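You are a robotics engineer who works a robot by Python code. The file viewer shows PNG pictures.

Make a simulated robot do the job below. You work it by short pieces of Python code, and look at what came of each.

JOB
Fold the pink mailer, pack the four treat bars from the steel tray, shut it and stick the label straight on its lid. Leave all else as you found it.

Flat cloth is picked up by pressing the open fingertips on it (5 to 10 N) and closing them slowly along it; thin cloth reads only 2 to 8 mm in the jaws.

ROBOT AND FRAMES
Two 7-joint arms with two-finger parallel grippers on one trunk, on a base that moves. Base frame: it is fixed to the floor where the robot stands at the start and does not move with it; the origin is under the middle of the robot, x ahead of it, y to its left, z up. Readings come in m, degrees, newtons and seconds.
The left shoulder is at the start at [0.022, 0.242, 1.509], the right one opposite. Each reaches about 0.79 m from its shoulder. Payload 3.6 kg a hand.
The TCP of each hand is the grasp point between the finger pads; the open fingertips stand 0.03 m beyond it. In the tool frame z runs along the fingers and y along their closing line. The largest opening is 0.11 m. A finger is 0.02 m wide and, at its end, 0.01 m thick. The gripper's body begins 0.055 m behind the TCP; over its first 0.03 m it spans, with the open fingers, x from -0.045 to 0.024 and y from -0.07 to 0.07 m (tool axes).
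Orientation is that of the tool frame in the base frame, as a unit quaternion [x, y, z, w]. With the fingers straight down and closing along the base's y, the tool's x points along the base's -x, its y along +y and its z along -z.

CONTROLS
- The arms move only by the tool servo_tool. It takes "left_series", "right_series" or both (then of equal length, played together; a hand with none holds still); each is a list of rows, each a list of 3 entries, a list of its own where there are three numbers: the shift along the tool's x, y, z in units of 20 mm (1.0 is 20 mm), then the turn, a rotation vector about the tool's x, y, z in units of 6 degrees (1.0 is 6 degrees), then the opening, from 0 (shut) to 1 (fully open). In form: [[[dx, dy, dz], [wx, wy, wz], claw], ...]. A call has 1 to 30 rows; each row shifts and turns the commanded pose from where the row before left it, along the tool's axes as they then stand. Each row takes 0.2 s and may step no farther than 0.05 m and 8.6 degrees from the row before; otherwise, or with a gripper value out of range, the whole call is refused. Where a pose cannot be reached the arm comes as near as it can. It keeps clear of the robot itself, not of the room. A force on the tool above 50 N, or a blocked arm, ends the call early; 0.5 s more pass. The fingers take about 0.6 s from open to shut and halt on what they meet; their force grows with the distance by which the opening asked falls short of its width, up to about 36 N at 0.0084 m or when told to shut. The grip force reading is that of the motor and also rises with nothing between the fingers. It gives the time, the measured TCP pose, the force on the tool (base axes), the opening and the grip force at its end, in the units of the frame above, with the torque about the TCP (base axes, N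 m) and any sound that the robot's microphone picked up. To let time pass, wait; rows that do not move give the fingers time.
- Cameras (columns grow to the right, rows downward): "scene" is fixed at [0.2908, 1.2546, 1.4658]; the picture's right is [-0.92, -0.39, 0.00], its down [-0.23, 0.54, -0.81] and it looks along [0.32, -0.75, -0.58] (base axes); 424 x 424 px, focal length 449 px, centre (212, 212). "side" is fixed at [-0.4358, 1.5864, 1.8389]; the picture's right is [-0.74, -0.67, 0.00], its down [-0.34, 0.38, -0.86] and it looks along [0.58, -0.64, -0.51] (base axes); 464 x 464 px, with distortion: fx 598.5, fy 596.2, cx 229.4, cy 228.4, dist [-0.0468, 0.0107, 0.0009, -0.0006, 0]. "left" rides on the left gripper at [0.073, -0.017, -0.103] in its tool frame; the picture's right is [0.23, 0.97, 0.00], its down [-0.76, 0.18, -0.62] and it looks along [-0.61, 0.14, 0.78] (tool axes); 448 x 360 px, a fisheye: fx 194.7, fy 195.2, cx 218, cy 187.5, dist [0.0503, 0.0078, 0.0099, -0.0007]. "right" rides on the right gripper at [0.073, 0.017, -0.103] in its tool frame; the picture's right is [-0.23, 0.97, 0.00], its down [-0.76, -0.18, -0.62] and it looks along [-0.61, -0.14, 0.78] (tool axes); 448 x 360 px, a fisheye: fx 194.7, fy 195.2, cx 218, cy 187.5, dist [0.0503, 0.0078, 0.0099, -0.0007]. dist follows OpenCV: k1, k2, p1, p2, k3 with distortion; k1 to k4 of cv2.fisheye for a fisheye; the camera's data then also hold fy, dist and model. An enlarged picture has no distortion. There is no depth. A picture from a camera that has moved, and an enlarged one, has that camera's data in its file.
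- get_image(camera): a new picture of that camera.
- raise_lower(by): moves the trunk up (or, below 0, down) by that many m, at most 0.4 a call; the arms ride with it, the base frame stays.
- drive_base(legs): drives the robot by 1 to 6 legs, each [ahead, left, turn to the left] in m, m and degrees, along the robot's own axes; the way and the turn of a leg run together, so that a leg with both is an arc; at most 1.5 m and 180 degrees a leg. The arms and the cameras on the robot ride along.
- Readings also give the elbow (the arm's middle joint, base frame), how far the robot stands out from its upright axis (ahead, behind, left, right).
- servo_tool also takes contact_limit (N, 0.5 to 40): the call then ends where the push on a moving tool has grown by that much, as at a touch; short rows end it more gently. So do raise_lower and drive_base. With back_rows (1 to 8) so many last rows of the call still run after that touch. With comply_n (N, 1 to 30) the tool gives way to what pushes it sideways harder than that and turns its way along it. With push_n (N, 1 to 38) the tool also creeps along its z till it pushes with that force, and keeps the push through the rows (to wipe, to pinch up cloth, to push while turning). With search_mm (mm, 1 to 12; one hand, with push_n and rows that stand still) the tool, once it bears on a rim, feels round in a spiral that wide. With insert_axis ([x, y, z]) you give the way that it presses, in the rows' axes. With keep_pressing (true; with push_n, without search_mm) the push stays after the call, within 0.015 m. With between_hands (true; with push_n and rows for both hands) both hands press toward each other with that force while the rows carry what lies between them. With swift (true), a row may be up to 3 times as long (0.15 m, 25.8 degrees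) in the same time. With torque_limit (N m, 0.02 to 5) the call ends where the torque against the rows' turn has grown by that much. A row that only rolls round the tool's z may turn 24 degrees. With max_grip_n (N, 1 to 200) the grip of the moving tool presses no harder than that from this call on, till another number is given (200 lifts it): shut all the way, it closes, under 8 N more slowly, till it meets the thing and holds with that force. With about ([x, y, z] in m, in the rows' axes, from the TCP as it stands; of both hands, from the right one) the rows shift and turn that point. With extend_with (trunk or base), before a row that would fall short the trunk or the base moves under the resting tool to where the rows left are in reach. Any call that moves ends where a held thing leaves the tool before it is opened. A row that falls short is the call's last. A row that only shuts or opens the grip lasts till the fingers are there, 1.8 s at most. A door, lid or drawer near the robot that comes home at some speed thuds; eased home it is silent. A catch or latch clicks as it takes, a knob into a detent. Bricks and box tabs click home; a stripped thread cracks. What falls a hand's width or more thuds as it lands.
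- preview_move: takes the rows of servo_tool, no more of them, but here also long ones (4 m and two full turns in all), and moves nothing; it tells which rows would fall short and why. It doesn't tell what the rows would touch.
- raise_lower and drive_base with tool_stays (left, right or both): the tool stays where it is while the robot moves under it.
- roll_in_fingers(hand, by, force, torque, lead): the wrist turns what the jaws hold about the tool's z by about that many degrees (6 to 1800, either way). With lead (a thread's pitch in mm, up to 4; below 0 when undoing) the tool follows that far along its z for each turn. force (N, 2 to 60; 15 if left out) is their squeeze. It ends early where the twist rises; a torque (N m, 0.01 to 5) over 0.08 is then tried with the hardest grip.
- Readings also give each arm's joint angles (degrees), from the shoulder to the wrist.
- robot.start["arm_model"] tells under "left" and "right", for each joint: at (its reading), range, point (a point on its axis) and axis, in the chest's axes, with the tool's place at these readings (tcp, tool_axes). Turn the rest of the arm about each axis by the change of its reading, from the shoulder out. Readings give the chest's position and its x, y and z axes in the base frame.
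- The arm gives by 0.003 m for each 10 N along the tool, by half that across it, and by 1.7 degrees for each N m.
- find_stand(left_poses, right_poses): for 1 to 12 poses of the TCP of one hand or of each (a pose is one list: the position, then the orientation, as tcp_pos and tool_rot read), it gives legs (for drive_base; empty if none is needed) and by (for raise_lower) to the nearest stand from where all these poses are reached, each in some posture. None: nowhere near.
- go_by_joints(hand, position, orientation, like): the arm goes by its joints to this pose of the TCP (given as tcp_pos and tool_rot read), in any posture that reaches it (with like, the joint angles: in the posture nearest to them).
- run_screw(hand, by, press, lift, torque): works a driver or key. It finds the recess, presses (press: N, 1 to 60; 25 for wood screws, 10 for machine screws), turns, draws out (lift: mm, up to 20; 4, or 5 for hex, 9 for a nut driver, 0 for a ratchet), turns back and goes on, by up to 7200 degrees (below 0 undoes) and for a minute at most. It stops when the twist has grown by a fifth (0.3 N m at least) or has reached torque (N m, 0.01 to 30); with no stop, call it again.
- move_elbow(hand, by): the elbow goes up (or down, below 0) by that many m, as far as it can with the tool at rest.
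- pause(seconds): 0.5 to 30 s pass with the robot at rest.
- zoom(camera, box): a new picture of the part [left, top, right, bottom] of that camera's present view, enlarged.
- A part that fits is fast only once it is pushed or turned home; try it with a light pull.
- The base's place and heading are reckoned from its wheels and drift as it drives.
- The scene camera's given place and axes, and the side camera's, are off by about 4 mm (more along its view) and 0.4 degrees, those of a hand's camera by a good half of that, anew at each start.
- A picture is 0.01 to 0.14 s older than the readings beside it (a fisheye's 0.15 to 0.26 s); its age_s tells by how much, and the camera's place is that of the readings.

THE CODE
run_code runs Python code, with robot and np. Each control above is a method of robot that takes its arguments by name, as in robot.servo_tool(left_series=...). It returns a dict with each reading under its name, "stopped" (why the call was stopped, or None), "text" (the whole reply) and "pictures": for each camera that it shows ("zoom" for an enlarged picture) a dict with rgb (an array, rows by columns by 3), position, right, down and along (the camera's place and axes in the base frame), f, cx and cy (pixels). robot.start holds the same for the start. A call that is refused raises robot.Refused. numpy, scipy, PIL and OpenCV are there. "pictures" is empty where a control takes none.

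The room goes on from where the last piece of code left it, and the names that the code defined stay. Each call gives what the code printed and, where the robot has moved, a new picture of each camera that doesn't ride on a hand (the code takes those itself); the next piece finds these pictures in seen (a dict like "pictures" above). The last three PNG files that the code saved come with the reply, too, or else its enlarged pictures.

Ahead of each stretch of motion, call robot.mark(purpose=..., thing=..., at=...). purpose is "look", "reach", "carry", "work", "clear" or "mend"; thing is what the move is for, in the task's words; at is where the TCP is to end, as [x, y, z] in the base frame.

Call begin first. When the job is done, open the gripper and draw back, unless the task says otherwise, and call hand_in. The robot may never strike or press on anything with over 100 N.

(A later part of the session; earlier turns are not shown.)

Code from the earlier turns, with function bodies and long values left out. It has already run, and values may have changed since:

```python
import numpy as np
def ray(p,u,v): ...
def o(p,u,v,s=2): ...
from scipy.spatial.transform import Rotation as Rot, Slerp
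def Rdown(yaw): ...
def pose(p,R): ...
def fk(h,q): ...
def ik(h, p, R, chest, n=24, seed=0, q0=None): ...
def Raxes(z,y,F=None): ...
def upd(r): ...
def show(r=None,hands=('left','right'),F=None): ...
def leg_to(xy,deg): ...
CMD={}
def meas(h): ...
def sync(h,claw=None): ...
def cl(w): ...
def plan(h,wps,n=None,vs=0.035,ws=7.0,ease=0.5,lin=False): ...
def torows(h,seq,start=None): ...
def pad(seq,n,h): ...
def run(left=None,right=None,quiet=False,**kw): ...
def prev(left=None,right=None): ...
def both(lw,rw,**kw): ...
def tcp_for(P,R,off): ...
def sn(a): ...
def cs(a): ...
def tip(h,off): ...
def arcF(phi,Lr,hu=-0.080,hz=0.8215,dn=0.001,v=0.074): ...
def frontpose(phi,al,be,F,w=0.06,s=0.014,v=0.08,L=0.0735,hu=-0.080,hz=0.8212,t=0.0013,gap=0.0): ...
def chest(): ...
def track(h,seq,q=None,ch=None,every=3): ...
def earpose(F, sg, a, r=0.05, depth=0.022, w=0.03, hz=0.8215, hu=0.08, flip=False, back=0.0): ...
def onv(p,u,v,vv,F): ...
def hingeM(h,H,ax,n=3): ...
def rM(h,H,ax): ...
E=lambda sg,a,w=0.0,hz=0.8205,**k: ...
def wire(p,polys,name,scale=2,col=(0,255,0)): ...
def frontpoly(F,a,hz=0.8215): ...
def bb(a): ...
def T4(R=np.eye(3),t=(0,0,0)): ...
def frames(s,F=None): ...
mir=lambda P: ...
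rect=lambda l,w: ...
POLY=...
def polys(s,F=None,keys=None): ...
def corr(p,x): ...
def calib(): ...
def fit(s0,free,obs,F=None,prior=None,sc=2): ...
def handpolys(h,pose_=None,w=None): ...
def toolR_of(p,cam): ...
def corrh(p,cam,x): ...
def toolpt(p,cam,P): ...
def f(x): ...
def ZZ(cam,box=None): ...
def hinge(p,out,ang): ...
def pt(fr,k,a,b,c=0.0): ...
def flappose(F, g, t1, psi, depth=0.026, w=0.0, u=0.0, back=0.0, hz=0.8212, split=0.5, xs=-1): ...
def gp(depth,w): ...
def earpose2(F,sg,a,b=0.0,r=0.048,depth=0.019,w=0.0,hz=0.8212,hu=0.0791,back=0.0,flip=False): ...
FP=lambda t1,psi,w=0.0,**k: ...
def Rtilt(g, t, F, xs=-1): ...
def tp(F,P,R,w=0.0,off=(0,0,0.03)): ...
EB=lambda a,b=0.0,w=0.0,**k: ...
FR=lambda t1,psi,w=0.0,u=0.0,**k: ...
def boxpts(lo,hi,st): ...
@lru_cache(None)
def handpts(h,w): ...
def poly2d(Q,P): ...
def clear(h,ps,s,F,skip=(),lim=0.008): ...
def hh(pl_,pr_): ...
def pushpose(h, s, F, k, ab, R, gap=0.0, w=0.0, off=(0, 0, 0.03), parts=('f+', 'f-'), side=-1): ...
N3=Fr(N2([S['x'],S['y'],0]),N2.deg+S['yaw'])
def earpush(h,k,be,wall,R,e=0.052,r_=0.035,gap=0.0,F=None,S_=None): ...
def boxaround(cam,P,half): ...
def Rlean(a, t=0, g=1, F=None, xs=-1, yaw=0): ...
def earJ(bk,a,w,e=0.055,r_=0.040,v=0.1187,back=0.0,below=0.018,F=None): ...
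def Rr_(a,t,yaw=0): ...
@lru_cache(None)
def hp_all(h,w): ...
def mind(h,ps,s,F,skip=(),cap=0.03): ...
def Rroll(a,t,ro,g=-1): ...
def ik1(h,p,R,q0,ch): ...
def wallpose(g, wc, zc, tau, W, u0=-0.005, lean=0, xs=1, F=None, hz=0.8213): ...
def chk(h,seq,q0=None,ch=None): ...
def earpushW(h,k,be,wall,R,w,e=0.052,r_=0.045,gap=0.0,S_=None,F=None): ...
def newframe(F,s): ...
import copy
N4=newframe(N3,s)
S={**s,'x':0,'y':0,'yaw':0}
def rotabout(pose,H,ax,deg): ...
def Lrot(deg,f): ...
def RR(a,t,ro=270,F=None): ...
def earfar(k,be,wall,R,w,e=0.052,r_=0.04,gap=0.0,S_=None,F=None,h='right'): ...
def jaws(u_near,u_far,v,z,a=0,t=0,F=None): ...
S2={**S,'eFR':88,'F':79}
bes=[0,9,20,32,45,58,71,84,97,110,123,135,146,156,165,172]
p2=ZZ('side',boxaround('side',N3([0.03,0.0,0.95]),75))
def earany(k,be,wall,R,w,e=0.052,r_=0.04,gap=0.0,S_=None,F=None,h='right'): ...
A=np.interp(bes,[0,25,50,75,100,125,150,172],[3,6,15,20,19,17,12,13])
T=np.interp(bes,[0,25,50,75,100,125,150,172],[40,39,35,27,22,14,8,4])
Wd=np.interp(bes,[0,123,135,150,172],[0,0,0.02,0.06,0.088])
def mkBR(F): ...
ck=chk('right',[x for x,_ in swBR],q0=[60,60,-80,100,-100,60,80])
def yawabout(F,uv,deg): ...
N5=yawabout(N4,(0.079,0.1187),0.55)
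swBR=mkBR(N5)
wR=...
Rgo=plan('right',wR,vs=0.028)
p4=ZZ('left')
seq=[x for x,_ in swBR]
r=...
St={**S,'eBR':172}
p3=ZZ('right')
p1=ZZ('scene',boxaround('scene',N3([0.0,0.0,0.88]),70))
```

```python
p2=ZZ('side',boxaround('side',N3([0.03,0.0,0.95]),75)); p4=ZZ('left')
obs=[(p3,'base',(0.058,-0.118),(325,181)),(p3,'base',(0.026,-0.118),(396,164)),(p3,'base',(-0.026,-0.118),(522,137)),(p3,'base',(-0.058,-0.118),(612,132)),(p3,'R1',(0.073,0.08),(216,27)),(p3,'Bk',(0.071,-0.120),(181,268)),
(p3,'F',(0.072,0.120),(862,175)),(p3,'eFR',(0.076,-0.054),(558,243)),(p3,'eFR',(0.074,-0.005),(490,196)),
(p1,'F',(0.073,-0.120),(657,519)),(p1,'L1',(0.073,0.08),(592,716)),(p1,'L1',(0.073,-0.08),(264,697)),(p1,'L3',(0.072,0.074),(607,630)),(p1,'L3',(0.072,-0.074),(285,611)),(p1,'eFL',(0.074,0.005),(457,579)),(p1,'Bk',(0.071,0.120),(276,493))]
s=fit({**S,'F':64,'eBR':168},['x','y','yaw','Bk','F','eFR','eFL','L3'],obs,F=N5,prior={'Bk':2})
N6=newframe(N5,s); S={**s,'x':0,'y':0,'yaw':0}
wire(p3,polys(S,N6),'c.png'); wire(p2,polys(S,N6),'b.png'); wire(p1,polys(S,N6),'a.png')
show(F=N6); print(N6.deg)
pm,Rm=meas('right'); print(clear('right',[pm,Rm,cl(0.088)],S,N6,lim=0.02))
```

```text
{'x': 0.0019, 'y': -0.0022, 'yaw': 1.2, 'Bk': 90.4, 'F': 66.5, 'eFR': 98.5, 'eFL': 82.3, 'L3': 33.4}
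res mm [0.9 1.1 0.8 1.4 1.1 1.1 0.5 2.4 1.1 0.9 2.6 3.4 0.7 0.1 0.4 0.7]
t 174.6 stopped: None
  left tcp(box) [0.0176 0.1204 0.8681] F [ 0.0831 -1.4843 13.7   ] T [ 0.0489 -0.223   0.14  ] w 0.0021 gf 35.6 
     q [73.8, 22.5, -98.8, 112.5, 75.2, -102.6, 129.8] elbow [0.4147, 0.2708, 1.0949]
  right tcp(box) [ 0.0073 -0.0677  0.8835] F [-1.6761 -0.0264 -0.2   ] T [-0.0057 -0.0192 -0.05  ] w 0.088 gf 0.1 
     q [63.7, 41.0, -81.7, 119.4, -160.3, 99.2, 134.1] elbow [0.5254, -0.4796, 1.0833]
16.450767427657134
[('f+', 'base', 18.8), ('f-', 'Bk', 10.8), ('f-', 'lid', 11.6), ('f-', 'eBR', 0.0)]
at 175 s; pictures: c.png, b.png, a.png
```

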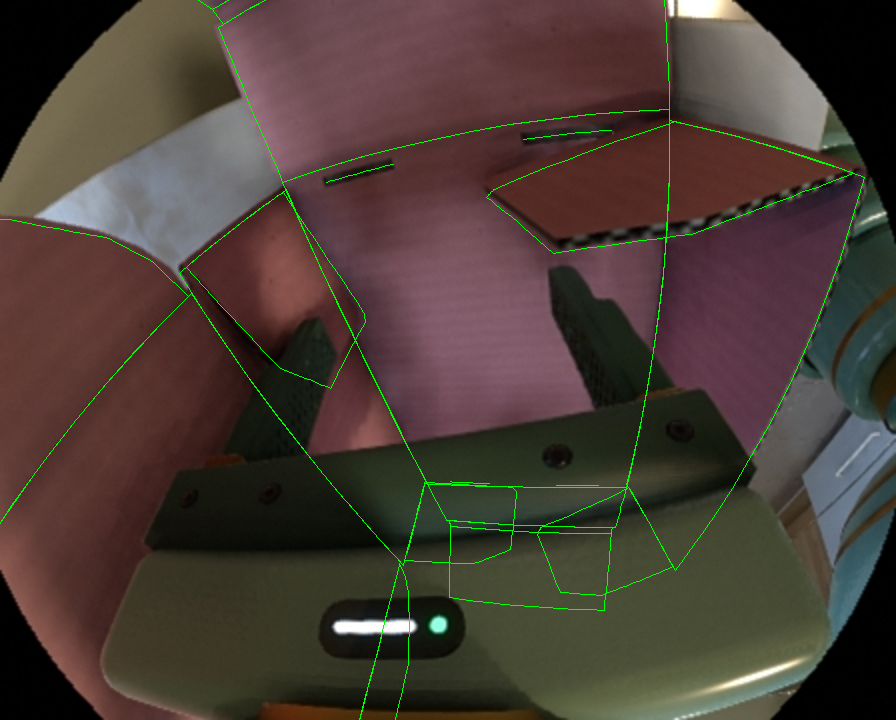

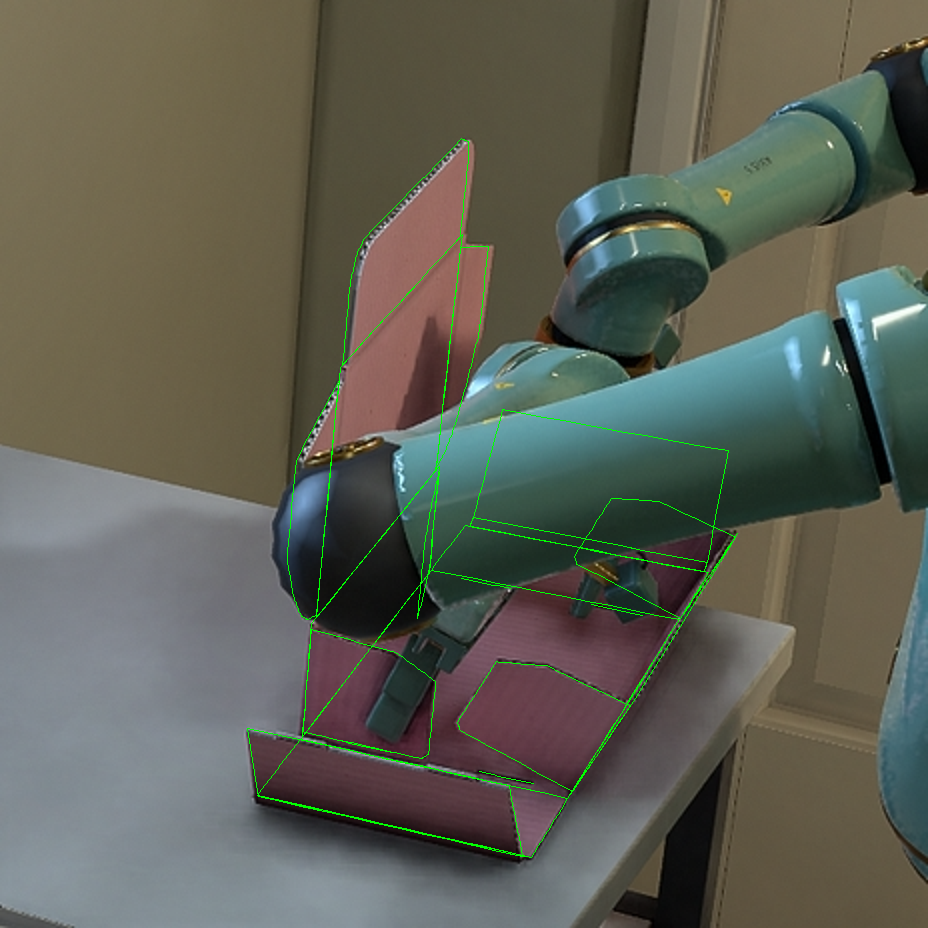

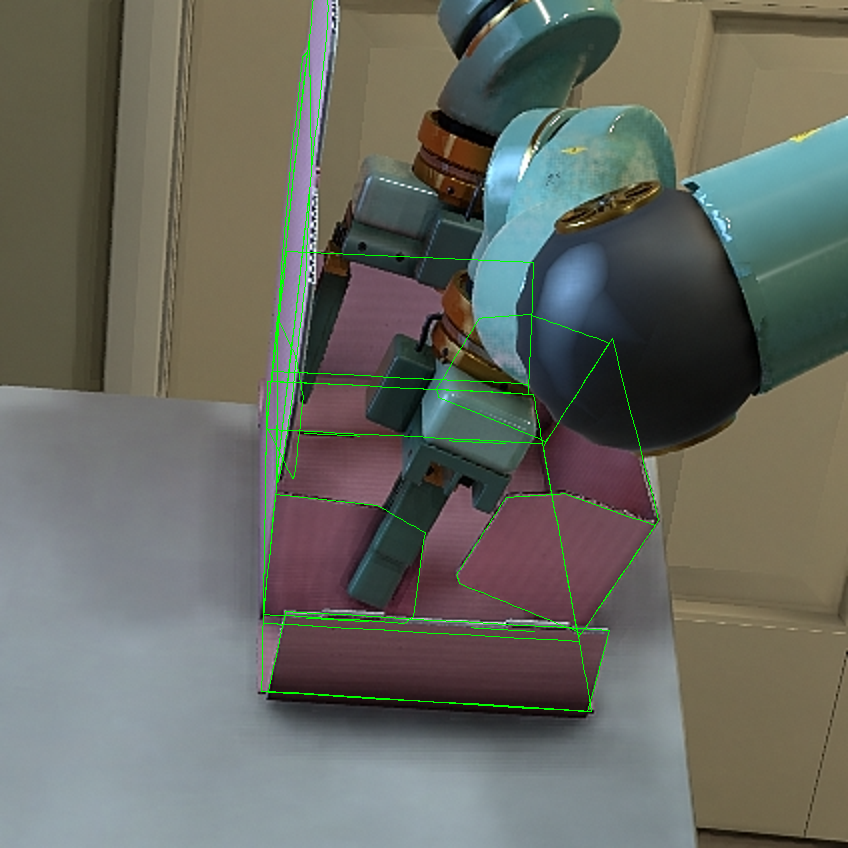

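```python
def wallkeys(g,F,u0,lean,xs,zmin=-1):
    ks=[]
    for t1,psi in((0,61),(8,61),(18,61),(29,61),(40,61)):
        Kc=np.array([0.1226+0.0722*cs(t1)+0.0074*cs(t1+30),0.0722*sn(t1)+0.0074*sn(t1+30)])
        C=Kc-(0.012+t1*0.0001)*np.array([cs(45),sn(45)])+0.0012*np.array([.707,-.707]); C[1]=max(C[1],zmin)
        ks.append((wallpose(g,C[0],C[1],45,0.11,u0,lean,xs,F),t1,psi))
    for t1,W in((51,0.11),(62,0.11),(72,0.11),(81,0.106),(87,0.10),(90,0.092)):
        C=np.array([0.1226,0])+0.061*np.array([cs(t1),sn(t1)])+0.0012*np.array([sn(t1),-cs(t1)])
        ks.append((wallpose(g,C[0],C[1],45-(t1>85)*(t1-85)*0.3,W,u0,lean,xs,F),t1,61))
    kf=[]
    for psi,rho,zc in((64,.058,.060),(76,.056,.057),(88,.054,.053),(100,.052,.048),(112,.051,.042),(124,.050,.037),(136,.050,.032),(148,.051,.027),(158,.052,.023),(166,.053,.020)):
        H2=np.array([0.1226+0.0074*cs(90+psi/2),0.0722+0.0074*sn(90+psi/2)]); a=90+psi
        I=H2+rho*np.array([cs(a),sn(a)])+0.0012*np.array([sn(a),-cs(a)]); C=np.array([0.1238,zc])
        tau=np.degrees(np.arctan2(I[1]-C[1],C[0]-I[0])); 
        if psi>=148: tau=max(0,(160-psi)*0.2); C[1]=I[1]-(C[0]-I[0])*np.tan(np.radians(tau))
        kf.append((wallpose(g,C[0],C[1],tau,np.linalg.norm(I-C),u0,lean,xs,F),90,psi))
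    return ks,kf
S.update(eBR=92)
S3={**S,'F':79,'eFR':95}
ksR,kfR=wallkeys(-1,N6,-0.008,12,1)
Lh=[*meas('left'),cl(0.003)]
ck=chk('right',[x for x,_,_ in ksR+kfR],q0=[50,75,-75,112,-76,35,1])
for (x,t1,psi),c in zip(ksR+kfR,ck):
    st={**S3,'R1':t1,'R2':psi/2,'R3':psi/2}
    print(t1,psi,N6.inv(x[0]).round(3),'W %.3f'%(x[2]*.11),'tau %.0f'%np.degrees(np.arcsin((x[1].as_matrix()[:,1]@N6.R)[2])),clear('right',x,st,N6,skip=('R2',),lim=0.009),c[1:],hh(Lh,x))
def jw(uc,v,z,w,a=0,t=0,ro=270): return tp(N6,(uc,v,z),RR(a,t,ro,F=N6),w)
wA=[jw(-0.003,-0.068,0.880,0.065,9,3),jw(-0.04,-0.068,0.904,0.05,3,1),jw(-0.086,-0.068,0.901,0.05),jw(-0.092,-0.068,0.876,0.05)]
sA=plan('right',wA,vs=0.026)
sB=[jw(u,-0.068,0.876,0.05) for u in(-0.085,-0.074,-0.065,-0.0605)]
sv=list(CMD['right']); CMD['right']=sB[-1]
pre=wallpose(-1,0.222,0.010,45,0.11,-0.008,12,1,N6)
wC=[jw(-0.062,-0.075,0.908,0.055,0,4,262),tp(N6,(-0.04,-0.17,0.945),RR(6,24,222,N6),0.09),wallpose(-1,0.268,0.078,45,0.11,-0.012,12,1,N6),pre]
sC=plan('right',wC,vs=0.032,ws=8); CMD['right']=sv
for nm,sq,st in(('A',sA,S),('C',sC,S3)):
    for i,x in enumerate(sq): print(nm,i,N6.inv(x[0]).round(3),clear('right',x,st,N6,lim=0.009))
prev(right=sA+sB+sC)
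```

```text
0 61 [-0.014 -0.175  0.875] W 0.110 tau -45 [('f+', 'R1', 2.2), ('f+', 'R3', 0.1), ('f-', 'eFR', 3.3), ('body', 'R3', 0.0)] (0.0, 35) 0.171
8 61 [-0.014 -0.174  0.886] W 0.110 tau -45 [('f+', 'R1', 1.1), ('f+', 'R3', 0.2), ('body', 'R3', 0.5)] (0.0, 33) 0.169
18 61 [-0.014 -0.169  0.898] W 0.110 tau -45 [('f+', 'R1', 0.0), ('f+', 'R3', 0.2), ('body', 'R3', 4.6)] (0.0, 31) 0.164
29 61 [-0.014 -0.162  0.911] W 0.110 tau -45 [('f+', 'R1', 0.0), ('f+', 'R3', 0.4)] (0.0, 29) 0.157
40 61 [-0.014 -0.152  0.922] W 0.110 tau -45 [('f+', 'R1', 0.0), ('f+', 'R3', 0.6)] (0.0, 27) 0.147
51 61 [-0.014 -0.144  0.928] W 0.110 tau -45 [('f+', 'R1', 0.0), ('f+', 'R3', 6.3)] (0.0, 26) 0.139
62 61 [-0.014 -0.134  0.934] W 0.110 tau -45 [('f+', 'R1', 0.0)] (0.0, 24) 0.129
72 61 [-0.014 -0.124  0.939] W 0.110 tau -45 [('f+', 'R1', 0.0)] (0.0, 23) 0.119
81 61 [-0.014 -0.117  0.94 ] W 0.106 tau -45 [('f+', 'R1', 0.0)] (0.0, 22) 0.113
87 61 [-0.014 -0.112  0.938] W 0.100 tau -44 [('f+', 'R1', 0.0)] (0.0, 22) 0.11
90 61 [-0.014 -0.111  0.935] W 0.092 tau -44 [('f+', 'eFR', 8.7), ('f+', 'R1', 0.0), ('f-', 'R3', 8.8)] (0.0, 22) 0.112
90 64 [-0.014 -0.114  0.927] W 0.072 tau -38 [('f+', 'eFR', 8.7), ('f+', 'R1', 0.0), ('f-', 'R3', 0.0)] (0.0, 21) 0.121
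90 76 [-0.014 -0.109  0.921] W 0.070 tau -31 [('f+', 'R1', 0.0), ('f-', 'R3', 0.0)] (0.0, 19) 0.117
90 88 [-0.014 -0.106  0.915] W 0.066 tau -25 [('f+', 'eBR', 7.8), ('f+', 'R1', 0.0), ('f-', 'R3', 0.0)] (0.0, 18) 0.117
90 100 [-0.014 -0.105  0.907] W 0.062 tau -20 [('f+', 'eBR', 7.5), ('f+', 'R1', 0.0), ('f-', 'R3', 0.0)] (0.0, 18) 0.121
90 112 [-0.014 -0.105  0.9  ] W 0.057 tau -17 [('f+', 'eBR', 7.2), ('f+', 'R1', 0.0), ('f-', 'R3', 0.0)] (0.0, 19) 0.124
90 124 [-0.014 -0.106  0.893] W 0.051 tau -13 [('f+', 'eBR', 7.2), ('f+', 'R1', 0.0), ('f-', 'R3', 0.0)] (0.0, 19) 0.124
90 136 [-0.014 -0.107  0.886] W 0.044 tau -10 [('f+', 'eBR', 7.0), ('f+', 'R1', 0.0), ('f-', 'R3', 0.0)] (0.0, 18) 0.123
90 148 [-0.014 -0.107  0.881] W 0.036 tau -2 [('f+', 'eBR', 6.7), ('f+', 'R1', 0.0), ('f+', 'R3', 8.9), ('f-', 'R3', 0.0)] (0.0, 11) 0.114
90 158 [-0.014 -0.109  0.876] W 0.029 tau -0 [('f+', 'eBR', 6.8), ('f+', 'R1', 0.0), ('f+', 'R3', 7.6), ('f-', 'R3', 0.0)] (0.0, 10) 0.115
90 166 [-0.014 -0.113  0.873] W 0.023 tau 0 [('f+', 'eBR', 7.1), ('f+', 'R1', 0.2), ('f+', 'R3', 7.6), ('f-', 'R3', 0.0)] (0.0, 9) 0.117
A 0 [ 0.001 -0.068  0.896] []
A 1 [-0.008 -0.07   0.91 ] []
A 2 [-0.022 -0.069  0.925] []
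A 3 [-0.042 -0.069  0.934] []
A 4 [-0.066 -0.068  0.933] []
A 5 [-0.085 -0.068  0.931] []
A 6 [-0.09  -0.068  0.921] [('f+', 'F', 7.6)]
A 7 [-0.092 -0.068  0.906] [('f+', 'F', 8.0)]
C 0 [-0.061 -0.071  0.922] [('f+', 'F', 0.0)]
C 1 [-0.062 -0.077  0.937] []
C 2 [-0.062 -0.085  0.945] []
C 3 [-0.061 -0.098  0.953] []
C 4 [-0.059 -0.114  0.96 ] []
C 5 [-0.055 -0.134  0.965] []
C 6 [-0.05  -0.154  0.97 ] []
C 7 [-0.045 -0.173  0.972] []
C 8 [-0.041 -0.19   0.972] []
C 9 [-0.035 -0.207  0.971] []
C 10 [-0.029 -0.224  0.969] []
C 11 [-0.023 -0.238  0.967] []
C 12 [-0.02  -0.247  0.963] []
C 13 [-0.018 -0.25   0.959] []
C 14 [-0.017 -0.244  0.947] []
C 15 [-0.016 -0.231  0.928] []
C 16 [-0.015 -0.217  0.908] []
C 17 [-0.014 -0.204  0.891] []
preview right 30 every row is in reach
at 175 s; pictures: scene, side
```

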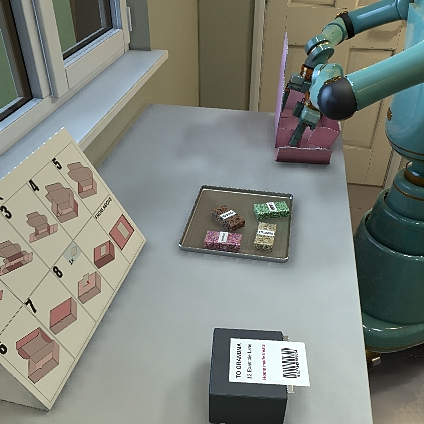

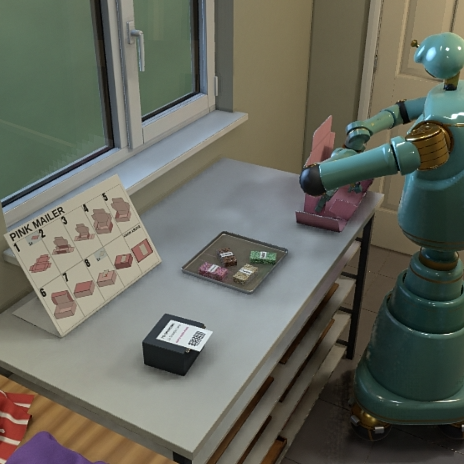

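```python
def wallkeys(g,F,u0,lean,xs,zmin=-1,psi0=61):
    ks=[]
    for t1,psi in((0,psi0),(8,psi0),(18,psi0),(29,psi0),(40,psi0)):
        tau=np.interp(t1,[0,29],[49,45]); Kc=np.array([0.1226+0.0722*cs(t1)+0.0074*cs(t1+30),0.0722*sn(t1)+0.0074*sn(t1+30)])
        C=Kc-(0.005+t1*0.00028)*np.array([sn(tau),cs(tau)])+0.0012*np.array([.707,-.707]); C[1]=max(C[1],zmin)
        ks.append((wallpose(g,C[0],C[1],tau,0.11,u0,lean,xs,F),t1,psi))
    for t1,W in((51,0.11),(62,0.11),(72,0.11),(81,0.106),(87,0.10),(90,0.092)):
        C=np.array([0.1226,0])+0.061*np.array([cs(t1),sn(t1)])+0.0012*np.array([sn(t1),-cs(t1)])
        ks.append((wallpose(g,C[0],C[1],45-(t1>85)*(t1-85)*0.3,W,u0,lean,xs,F),t1,psi0))
    kf=[]
    for psi,rho,zc in((64,.058,.060),(76,.056,.057),(88,.054,.053),(100,.052,.048),(112,.051,.042),(124,.050,.037),(136,.050,.032),(148,.051,.027),(158,.052,.023),(166,.053,.020)):
        H2=np.array([0.1226+0.0074*cs(90+psi/2),0.0722+0.0074*sn(90+psi/2)]); a=90+psi
        I=H2+rho*np.array([cs(a),sn(a)])+0.0012*np.array([sn(a),-cs(a)]); C=np.array([0.1238,zc])
        tau=np.degrees(np.arctan2(I[1]-C[1],C[0]-I[0])); 
        if psi>=148: tau=max(0,(164-psi)*0.3); C[1]=I[1]-(C[0]-I[0])*np.tan(np.radians(tau))
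        kf.append((wallpose(g,C[0],C[1],tau,np.linalg.norm(I-C),u0,lean,xs,F),90,psi))
    return ks,kf
pre=wallpose(-1,0.218,0.007,49,0.11,-0.008,12,1,N6)
sv=list(CMD['right']); CMD['right']=sB[-1]
wC=[jw(-0.062,-0.075,0.908,0.055,0,4,262),tp(N6,(-0.04,-0.165,0.94),RR(6,24,222,N6),0.09),wallpose(-1,0.266,0.066,47,0.11,-0.012,12,1,N6),pre]
sC=plan('right',wC,vs=0.032,ws=8); CMD['right']=sv
print([ (i,clear('right',x,S3,N6,lim=0.007)) for i,x in enumerate(sC) if clear('right',x,S3,N6,lim=0.007)])
c=CMD['left']; Lpress=[c[0]+[0,0,-0.0026],Rot.from_rotvec(-N6.R[:,1]*np.radians(0.45))*c[1],0.0]
robot.mark(purpose='mend',thing='front wall of the pink mailer',at=[float(x) for x in sB[-1][0]])
r=run(left=plan('left',[Lpress],n=4),right=sA+sB)
show(F=N6)
robot.mark(purpose='reach',thing='right side wall of the pink mailer',at=[float(x) for x in pre[0]])
if not r['stopped']: r=run(right=sC+[sC[-1]])
S=dict(S3)
p3=ZZ('right'); wire(p3,polys(S,N6),'c.png')
p1=ZZ('scene',boxaround('scene',N3([0.0,0.0,0.88]),70)); wire(p1,polys(S,N6),'a.png')
show(F=N6)
```

```text
[(0, [('f+', 'F', 0.0)])]
   left err mm [ 2.6 -0.6  8.7] deg 0.57
   right err mm [2.9 0.6 0.6] deg 0.16
t 177.7 stopped: None
  left tcp(box) [-0.0325  0.0201  0.868 ] F [ 0.1952 -0.0435 20.4   ] T [0.0771 0.2082 0.11  ] w 0.0021 gf 36.1 
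     q [73.7, 22.6, -98.7, 112.6, 75.0, -102.5, 129.7] elbow [0.4106, 0.2738, 1.0968]
  right tcp(box) [-0.0948 -0.1727  0.9066] F [-0.4663  0.2063  0.2   ] T [-0.013   0.0336  0.02  ] w 0.051 gf 0.1 
     q [67.5, 40.9, -83.2, 126.0, -152.3, 112.8, 132.5] elbow [0.5339, -0.479, 1.0954]
t 177.7 stopped: None
  left tcp(box) [0.0176 0.1205 0.868 ] F [ 0.1918 -0.0566 20.4   ] T [0.0911 0.2025 0.11  ] w 0.0021 gf 36.1 
     q [73.7, 22.6, -98.7, 112.6, 75.0, -102.5, 129.7] elbow [0.4106, 0.2738, 1.0968]
  right tcp(box) [-0.0576 -0.0676  0.9066] F [-0.4512  0.2375  0.2   ] T [-0.0107  0.0344  0.02  ] w 0.051 gf 0.1 
     q [67.5, 40.9, -83.2, 126.0, -152.3, 112.8, 132.5] elbow [0.5339, -0.479, 1.0954]
   right err mm [0.9 0.5 1.9] deg 0.37
t 181.8 stopped: None
  right tcp(box) [-0.0413 -0.3054  0.891 ] F [-0.4015 -0.4229  0.1   ] T [-0.0022 -0.0098 -0.02  ] w 0.1089 gf 0.1 
     q [49.0, 74.9, -73.2, 105.9, -66.3, 46.1, -13.4] elbow [0.4188, -0.6159, 1.1449]
t 181.8 stopped: None
  left tcp(box) [0.0176 0.1206 0.868 ] F [ 1.2815  0.4557 19.4   ] T [0.0758 0.1861 0.06  ] w 0.0021 gf 36.5 
     q [73.8, 22.6, -98.7, 112.7, 75.2, -102.7, 129.8] elbow [0.4146, 0.2763, 1.0975]
  right tcp(box) [-0.0133 -0.2036  0.891 ] F [-0.4293 -0.3946  0.1   ] T [-0.0028 -0.0096 -0.02  ] w 0.1089 gf 0.1 
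     q [49.0, 74.9, -73.2, 105.9, -66.3, 46.1, -13.4] elbow [0.4188, -0.6159, 1.1449]
at 182 s; pictures: scene, side, c.png, a.png
```

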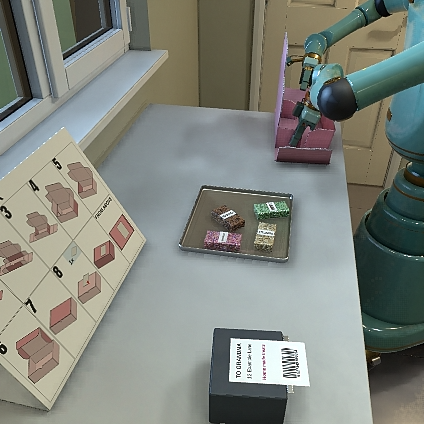

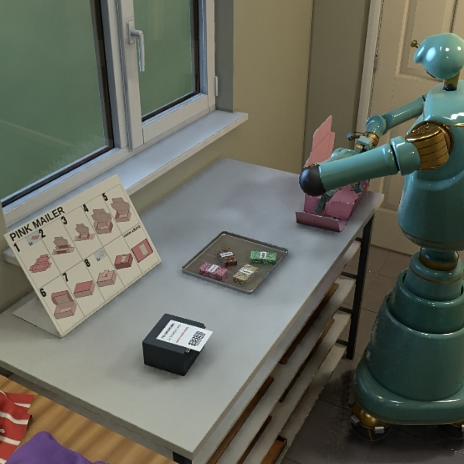

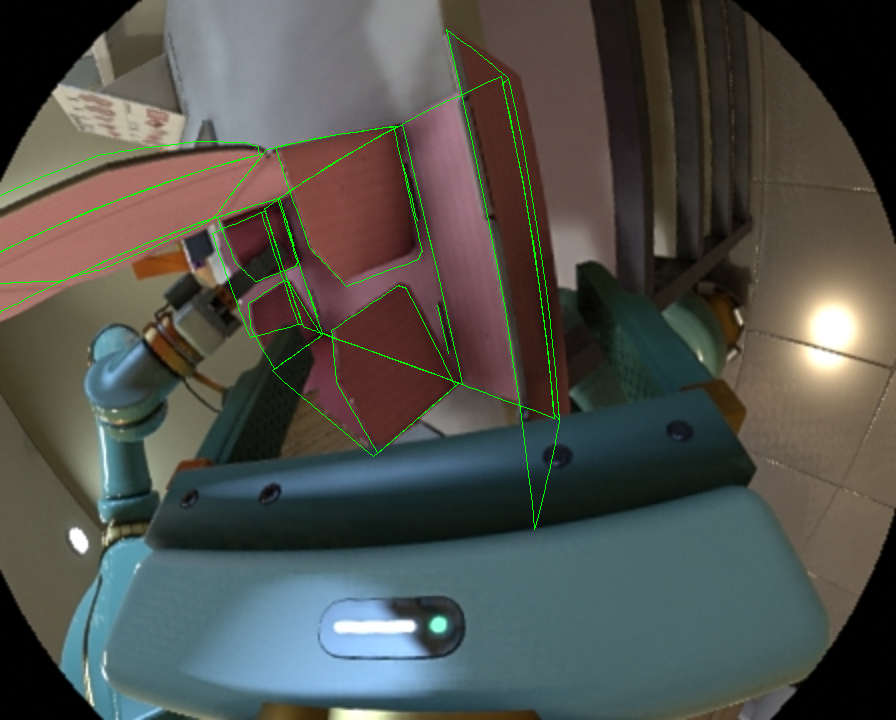

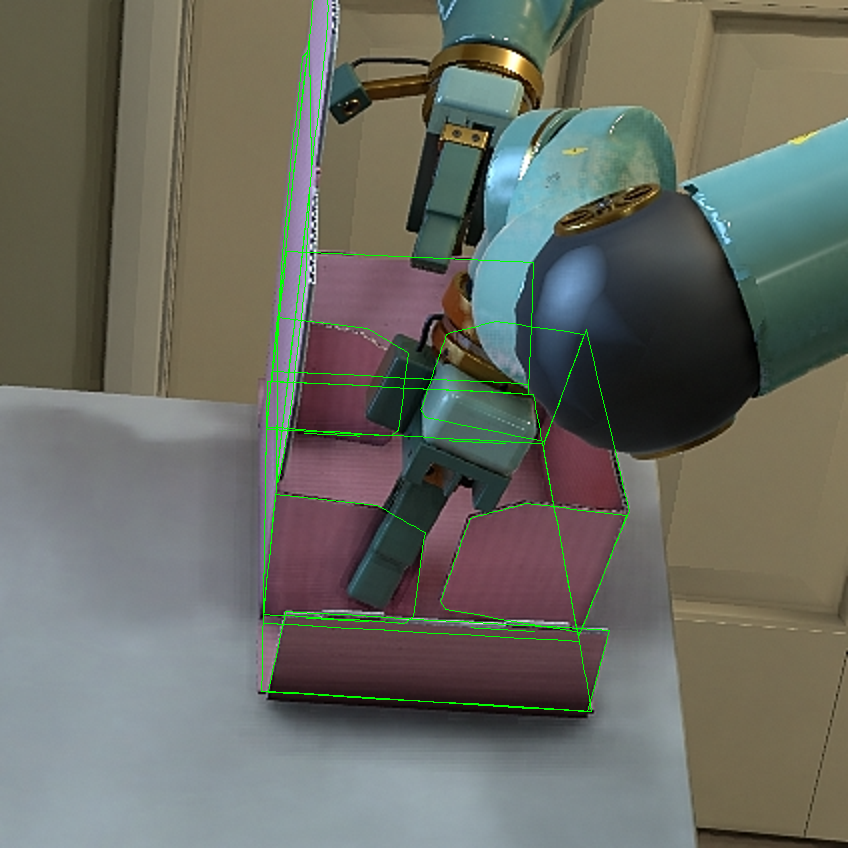

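```python
ksR,kfR=wallkeys(-1,N6,-0.008,12,1)
Hr=N6([0,-0.1226,0.8213]); axu=N6.R[:,0]
s0=[wallpose(-1,0.208,-0.003,49,0.11,-0.008,12,1,N6),wallpose(-1,0.198,-0.003,49,0.11,-0.008,12,1,N6)]
robot.mark(purpose='work',thing='right side wall of the pink mailer',at=[float(x) for x in kfR[-1][0][0]])
r=run(right=s0+[x for x,_,_ in ksR[1:5]],max_grip_n=200); print('M',rM('right',Hr,axu))
St={**S,'R1':40}
p3=ZZ('right'); wire(p3,polys(St,N6),'c.png')
p1=ZZ('scene',boxaround('scene',N3([0.0,0.0,0.88]),70)); wire(p1,polys(St,N6),'a.png')
show(F=N6)
```

```text
right err mm [ 2.8 -0.2 -0.1] deg 0.64
t 183.4 stopped: None
  right tcp(box) [-0.043  -0.2538  0.9219] F [-0.1962 -2.7224 -0.5   ] T [-0.1052  0.0337 -0.02  ] w 0.1094 gf 0.9 
     q [56.7, 73.0, -76.2, 117.4, -86.9, 43.5, 14.2] elbow [0.4294, -0.6103, 1.1467]
M 0.184
t 183.4 stopped: None
  left tcp(box) [0.0169 0.1204 0.8686] F [-0.2009  2.1447 19.6   ] T [-0.1561  0.2129 -0.01  ] w 0.0021 gf 35.9 
     q [73.7, 22.9, -98.6, 112.9, 74.8, -102.3, 129.7] elbow [0.4124, 0.2742, 1.096]
  right tcp(box) [-0.0114 -0.152   0.9219] F [-0.381  -2.7027 -0.5   ] T [-0.1027  0.0407 -0.02  ] w 0.1094 gf 0.9 
     q [56.7, 73.0, -76.2, 117.4, -86.9, 43.5, 14.2] elbow [0.4294, -0.6103, 1.1467]
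at 183 s; pictures: scene, side, c.png, a.png
```

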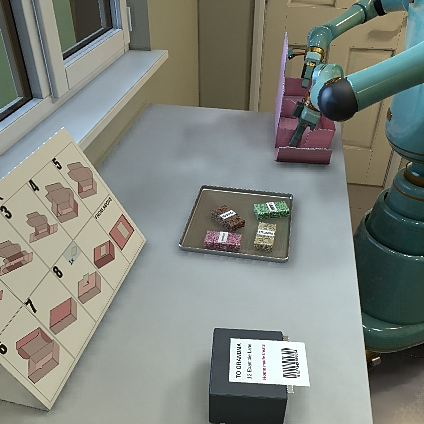

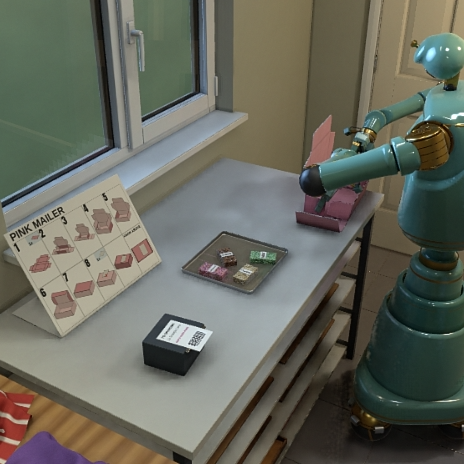

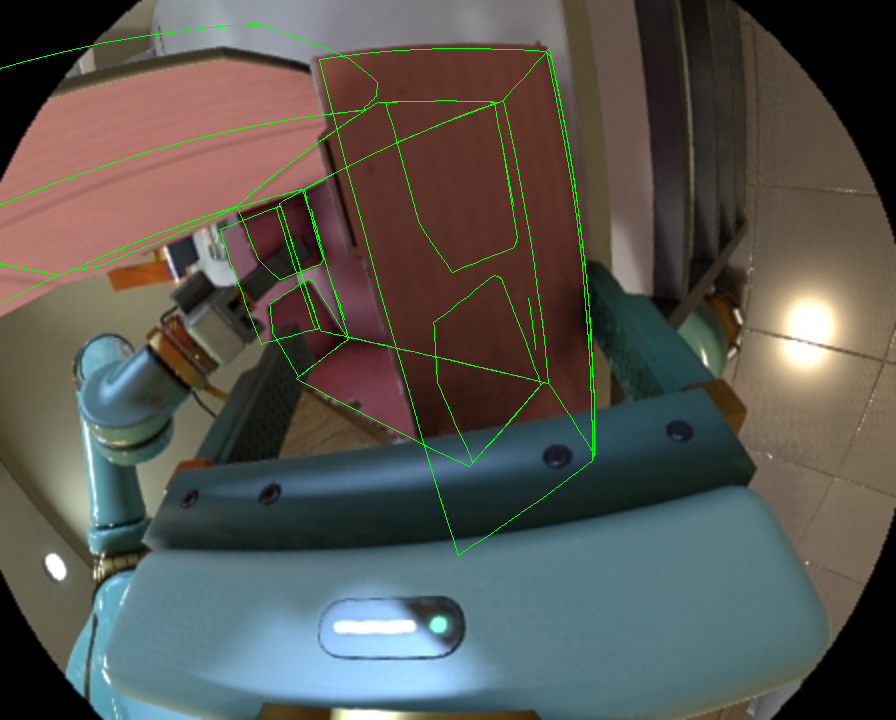

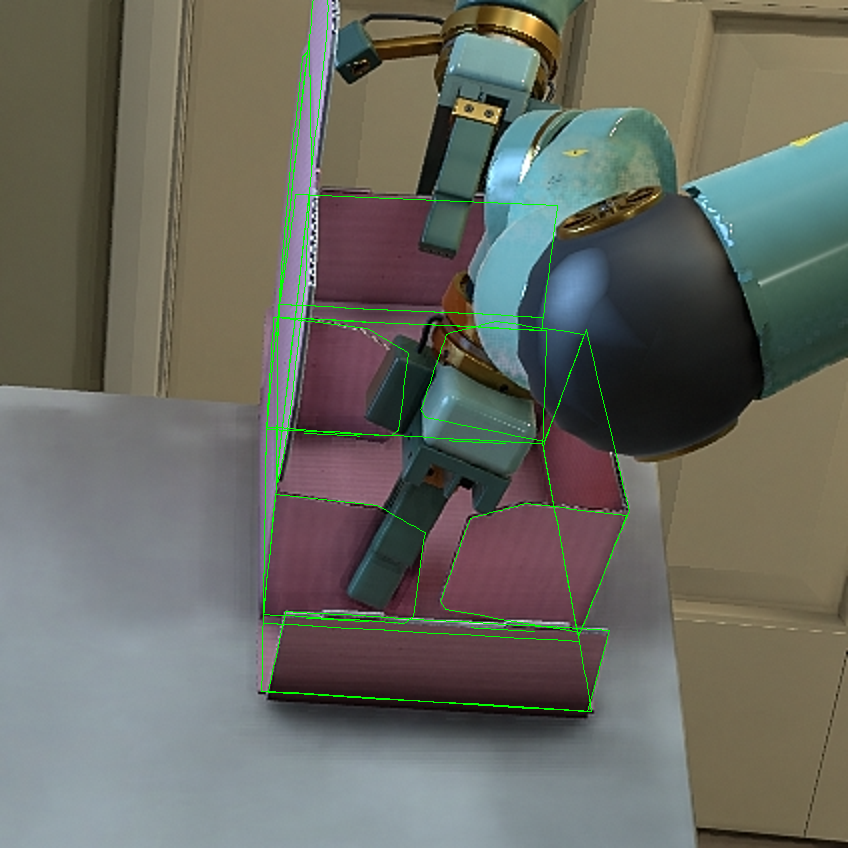

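```python
pz=ZZ('right',[80,0,230,150]); wire(pz,polys(St,N6),'a.png')
pl=ZZ('left'); wire(pl,polys(St,N6),'b.png')
ps=ZZ('scene',boxaround('scene',N6([0.07,-0.1,0.96]),36)); wire(ps,polys(St,N6),'c.png')
print(N6.inv(pz['position']),N6.inv(ps['position']))
```

```text
[ 0.0367 -0.2442  0.9911] [0.1226 1.3799 1.4637]
at 183 s; pictures: a.png, b.png, c.png
```

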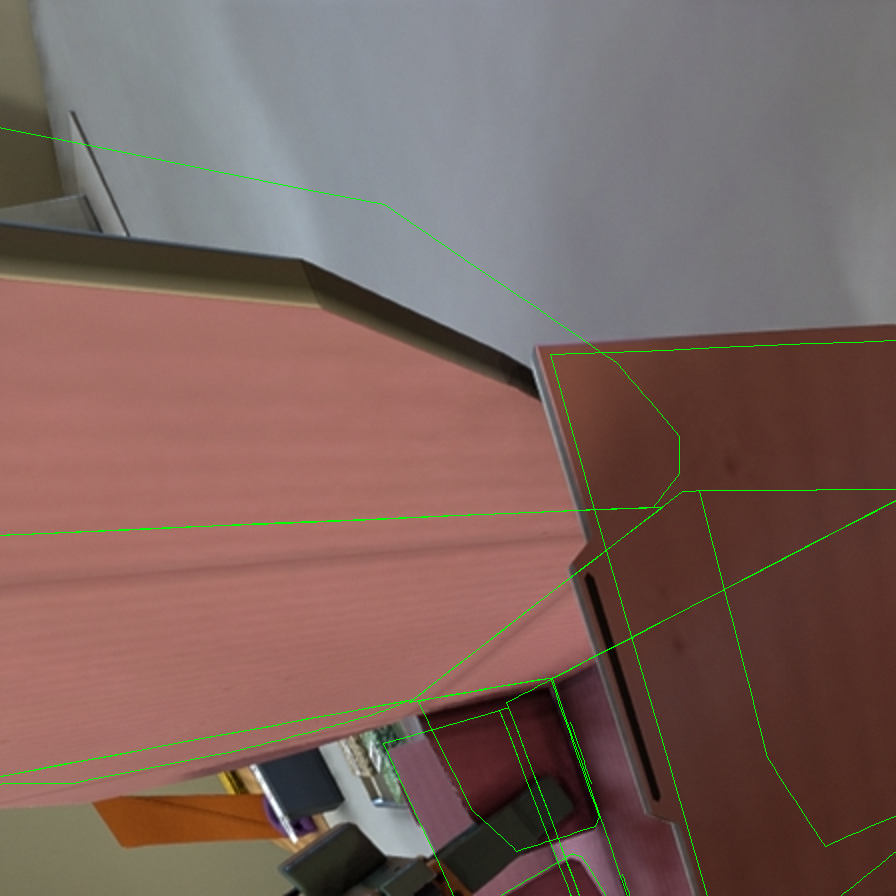

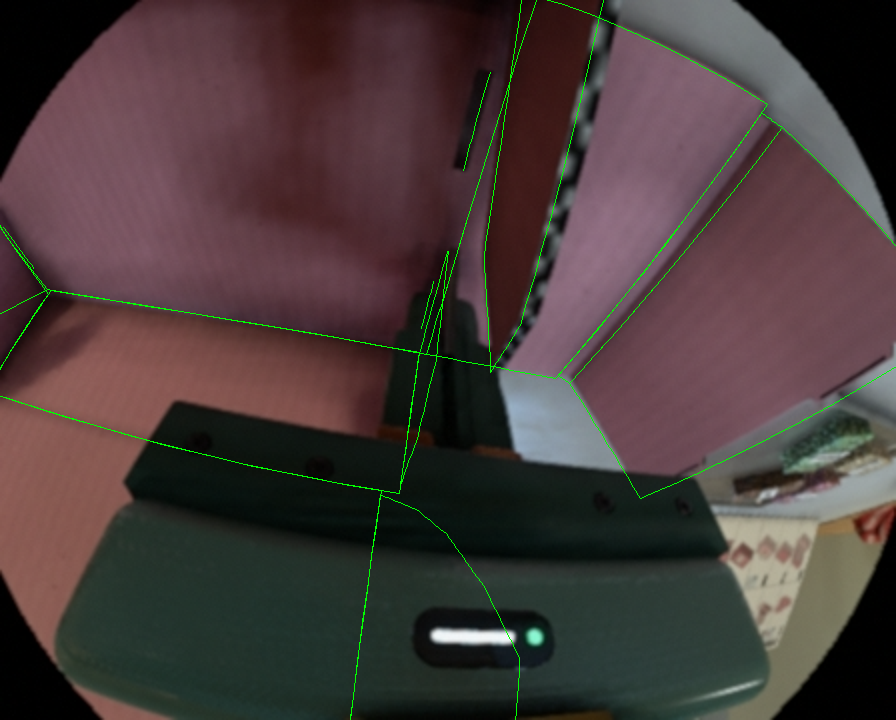

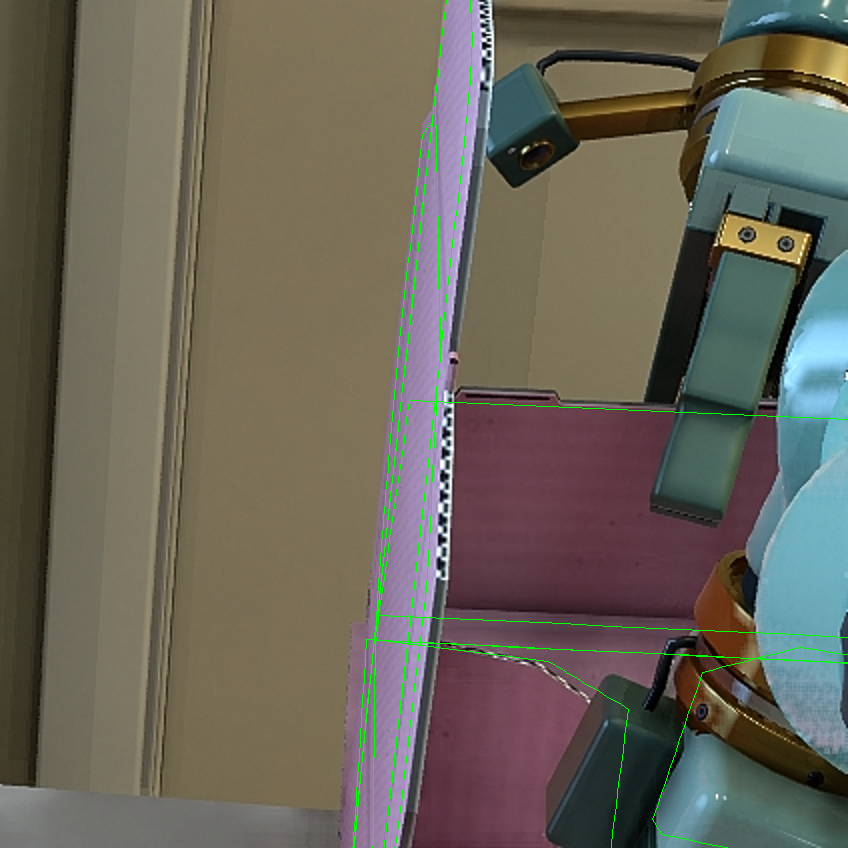

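```python
def onu(p,u,v,uu,F):
    o_,d=ray(p,u,v); o2=F.inv(o_); d2=d@F.R; return o2+d2*(uu-o2[0])/d2[0]
for uv in((321,306),(303,261)): print('dust corner',onv(*o(pz,*uv),-0.1755,N6).round(4))
print('flap corner',onu(*o(pz,538,348),0.0732,N6).round(4), 'model',N6.inv(pt(frames(St,N6),'R3',0.072,0.074)).round(4),N6.inv(pt(frames(St,N6),'dR',0.0655,0.066)).round(4))
print('lid crease',onv(*o(pz,0,585),-0.1108,N6).round(4),onv(*o(pz,560,533),-0.1108,N6).round(4))
for uv in((430,470),(536,390)): print('edge',onu(*o(pz,*uv),0.074,N6).round(4))
print({k:round(float(v),1) for k,v in S.items()})
```

```text
dust corner [ 0.0709 -0.1755  0.9672]
dust corner [ 0.0733 -0.1755  0.9672]
flap corner [ 0.0732 -0.1689  0.9463] model [ 0.0732 -0.1681  0.9448] [ 0.0774 -0.1755  0.9597]
lid crease [ 0.0717 -0.1108  0.9951] [ 0.0749 -0.1108  0.9184]
edge [ 0.074  -0.139   0.9491]
edge [ 0.074  -0.1597  0.9426]
{'x': 0.0, 'y': 0.0, 'z': 0.8, 'roll': 0.0, 'pitch': 0.0, 'yaw': 0.0, 'F': 79.0, 'Bk': 90.4, 'lid': 0.7, 'tuck': 0.0, 'dL': 0.0, 'dR': 0.0, 'eFL': 82.3, 'eFR': 95.0, 'eBL': 90.0, 'eBR': 92.0, 'L1': 0.0, 'L2': 26.6, 'L3': 33.4, 'R1': 0.0, 'R2': 29.6, 'R3': 30.5}
at 183 s; pictures: none, as the robot has not moved
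```

```python
Hb=N6([0.0791,0,0.8213]); axb=-N6.R[:,1]
x=rotabout(CMD['left'],Hb,axb,-3.0); Lb=[x[0]+[0,0,0.0038],Rot.from_rotvec(axb*np.radians(-0.75))*x[1],0.0]
r=run(left=plan('left',[Lb],n=3)+[Lb]); show(F=N6)
pz=ZZ('right',[80,0,230,150]); St={**S,'R1':40,'Bk':89}; wire(pz,polys(St,N6),'a.png')
```

```text
left err mm [ 3.  -0.6  5.8] deg 1.15
t 184.2 stopped: None
  left tcp(box) [-0.0301  0.0203  0.8722] F [-0.4974  4.2086  6.6   ] T [-0.0099 -0.3666  0.21  ] w 0.0021 gf 36.7 
     q [74.6, 22.7, -97.5, 111.4, 79.0, -101.7, 127.3] elbow [0.4161, 0.2757, 1.0986]
t 184.2 stopped: None
  left tcp(box) [0.0201 0.1205 0.8722] F [-0.2099  4.2327  6.6   ] T [-0.0348 -0.3651  0.21  ] w 0.0021 gf 36.7 
     q [74.6, 22.7, -97.5, 111.4, 79.0, -101.7, 127.3] elbow [0.4161, 0.2757, 1.0986]
  right tcp(box) [-0.011  -0.1509  0.9223] F [-0.9783 -1.9008  0.5   ] T [-0.0671  0.0198 -0.02  ] w 0.1094 gf 0.5 
     q [56.7, 73.0, -76.1, 117.3, -86.7, 43.4, 14.1] elbow [0.4317, -0.6126, 1.1451]
at 184 s; pictures: scene, side, a.png
```

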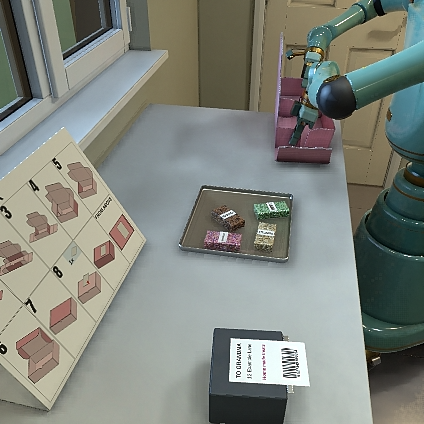

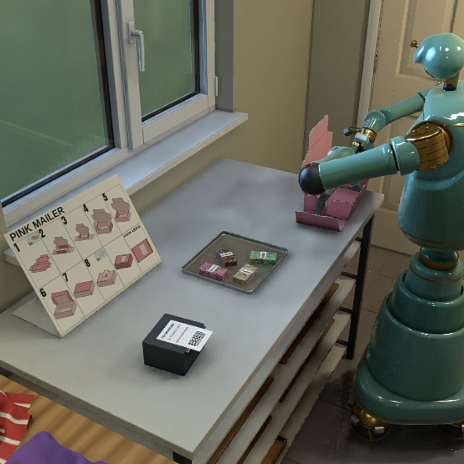

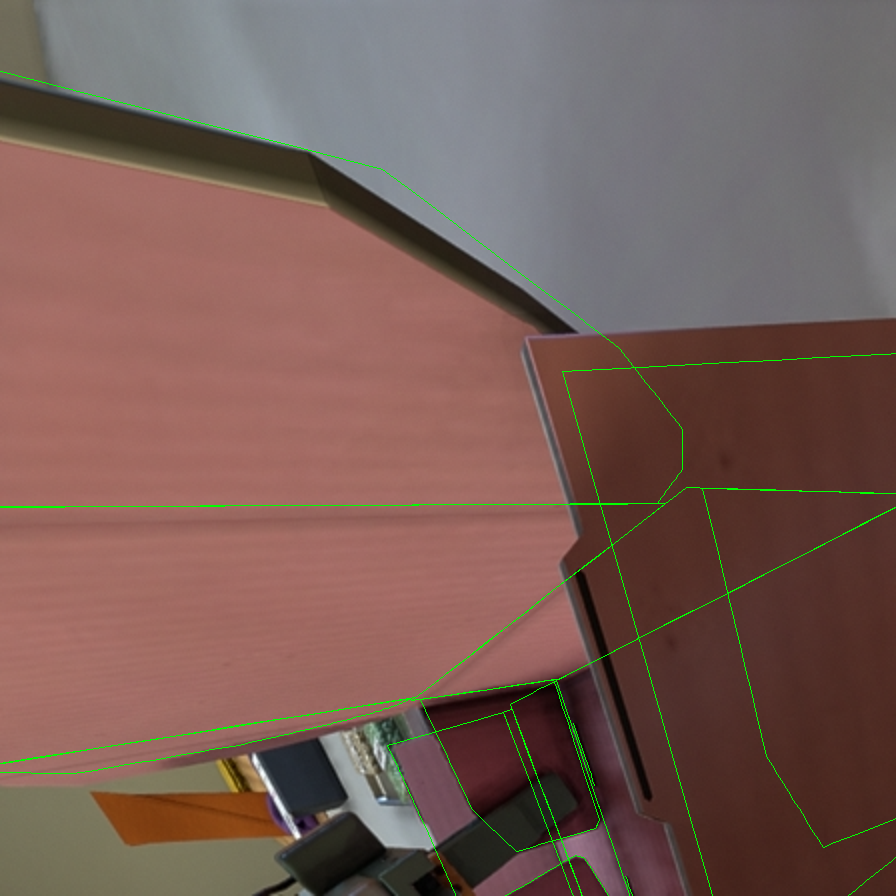

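```python
print(onv(*o(pz,331,206),-0.1755,N6).round(4),onu(*o(pz,528,339),0.0745,N6).round(4))
r=run(right=[x for x,_,_ in ksR[5:]]); print('M',rM('right',Hr,axu))
S['Bk']=89.3; St={**S,'R1':90}
p3=ZZ('right'); wire(p3,polys(St,N6),'c.png')
p1=ZZ('scene',boxaround('scene',N3([0.0,0.0,0.88]),60)); wire(p1,polys(St,N6),'a.png')
p2=ZZ('side',boxaround('side',N3([0.0,-0.03,0.88]),50)); wire(p2,polys(St,N6),'b.png')
show(F=N6)
```

```text
[ 0.0779 -0.1755  0.9646] [ 0.0745 -0.17    0.9486]
   right err mm [ 1.8 -1.6 -1.8] deg 0.21
t 185.8 stopped: None
  right tcp(box) [-0.0467 -0.2142  0.9335] F [ 0.1187 -1.768   0.    ] T [-0.0564  0.0228  0.01  ] w 0.0919 gf 0.2 
     q [59.7, 68.5, -77.3, 121.8, -99.5, 44.7, 29.4] elbow [0.449, -0.5978, 1.1387]
M 0.144
t 185.8 stopped: None
  left tcp(box) [0.0209 0.1185 0.8706] F [-1.0183  2.9074  8.9   ] T [ 0.0995 -0.4047  0.07  ] w 0.0021 gf 35.7 
     q [74.6, 22.5, -97.6, 111.2, 79.2, -101.8, 127.2] elbow [0.4149, 0.2714, 1.102]
  right tcp(box) [-0.0125 -0.1123  0.9335] F [-0.0019 -1.772   0.    ] T [-0.0547  0.0266  0.01  ] w 0.0919 gf 0.2 
     q [59.7, 68.5, -77.3, 121.8, -99.5, 44.7, 29.4] elbow [0.449, -0.5978, 1.1387]
at 186 s; pictures: scene, side, c.png, a.png, b.png
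```

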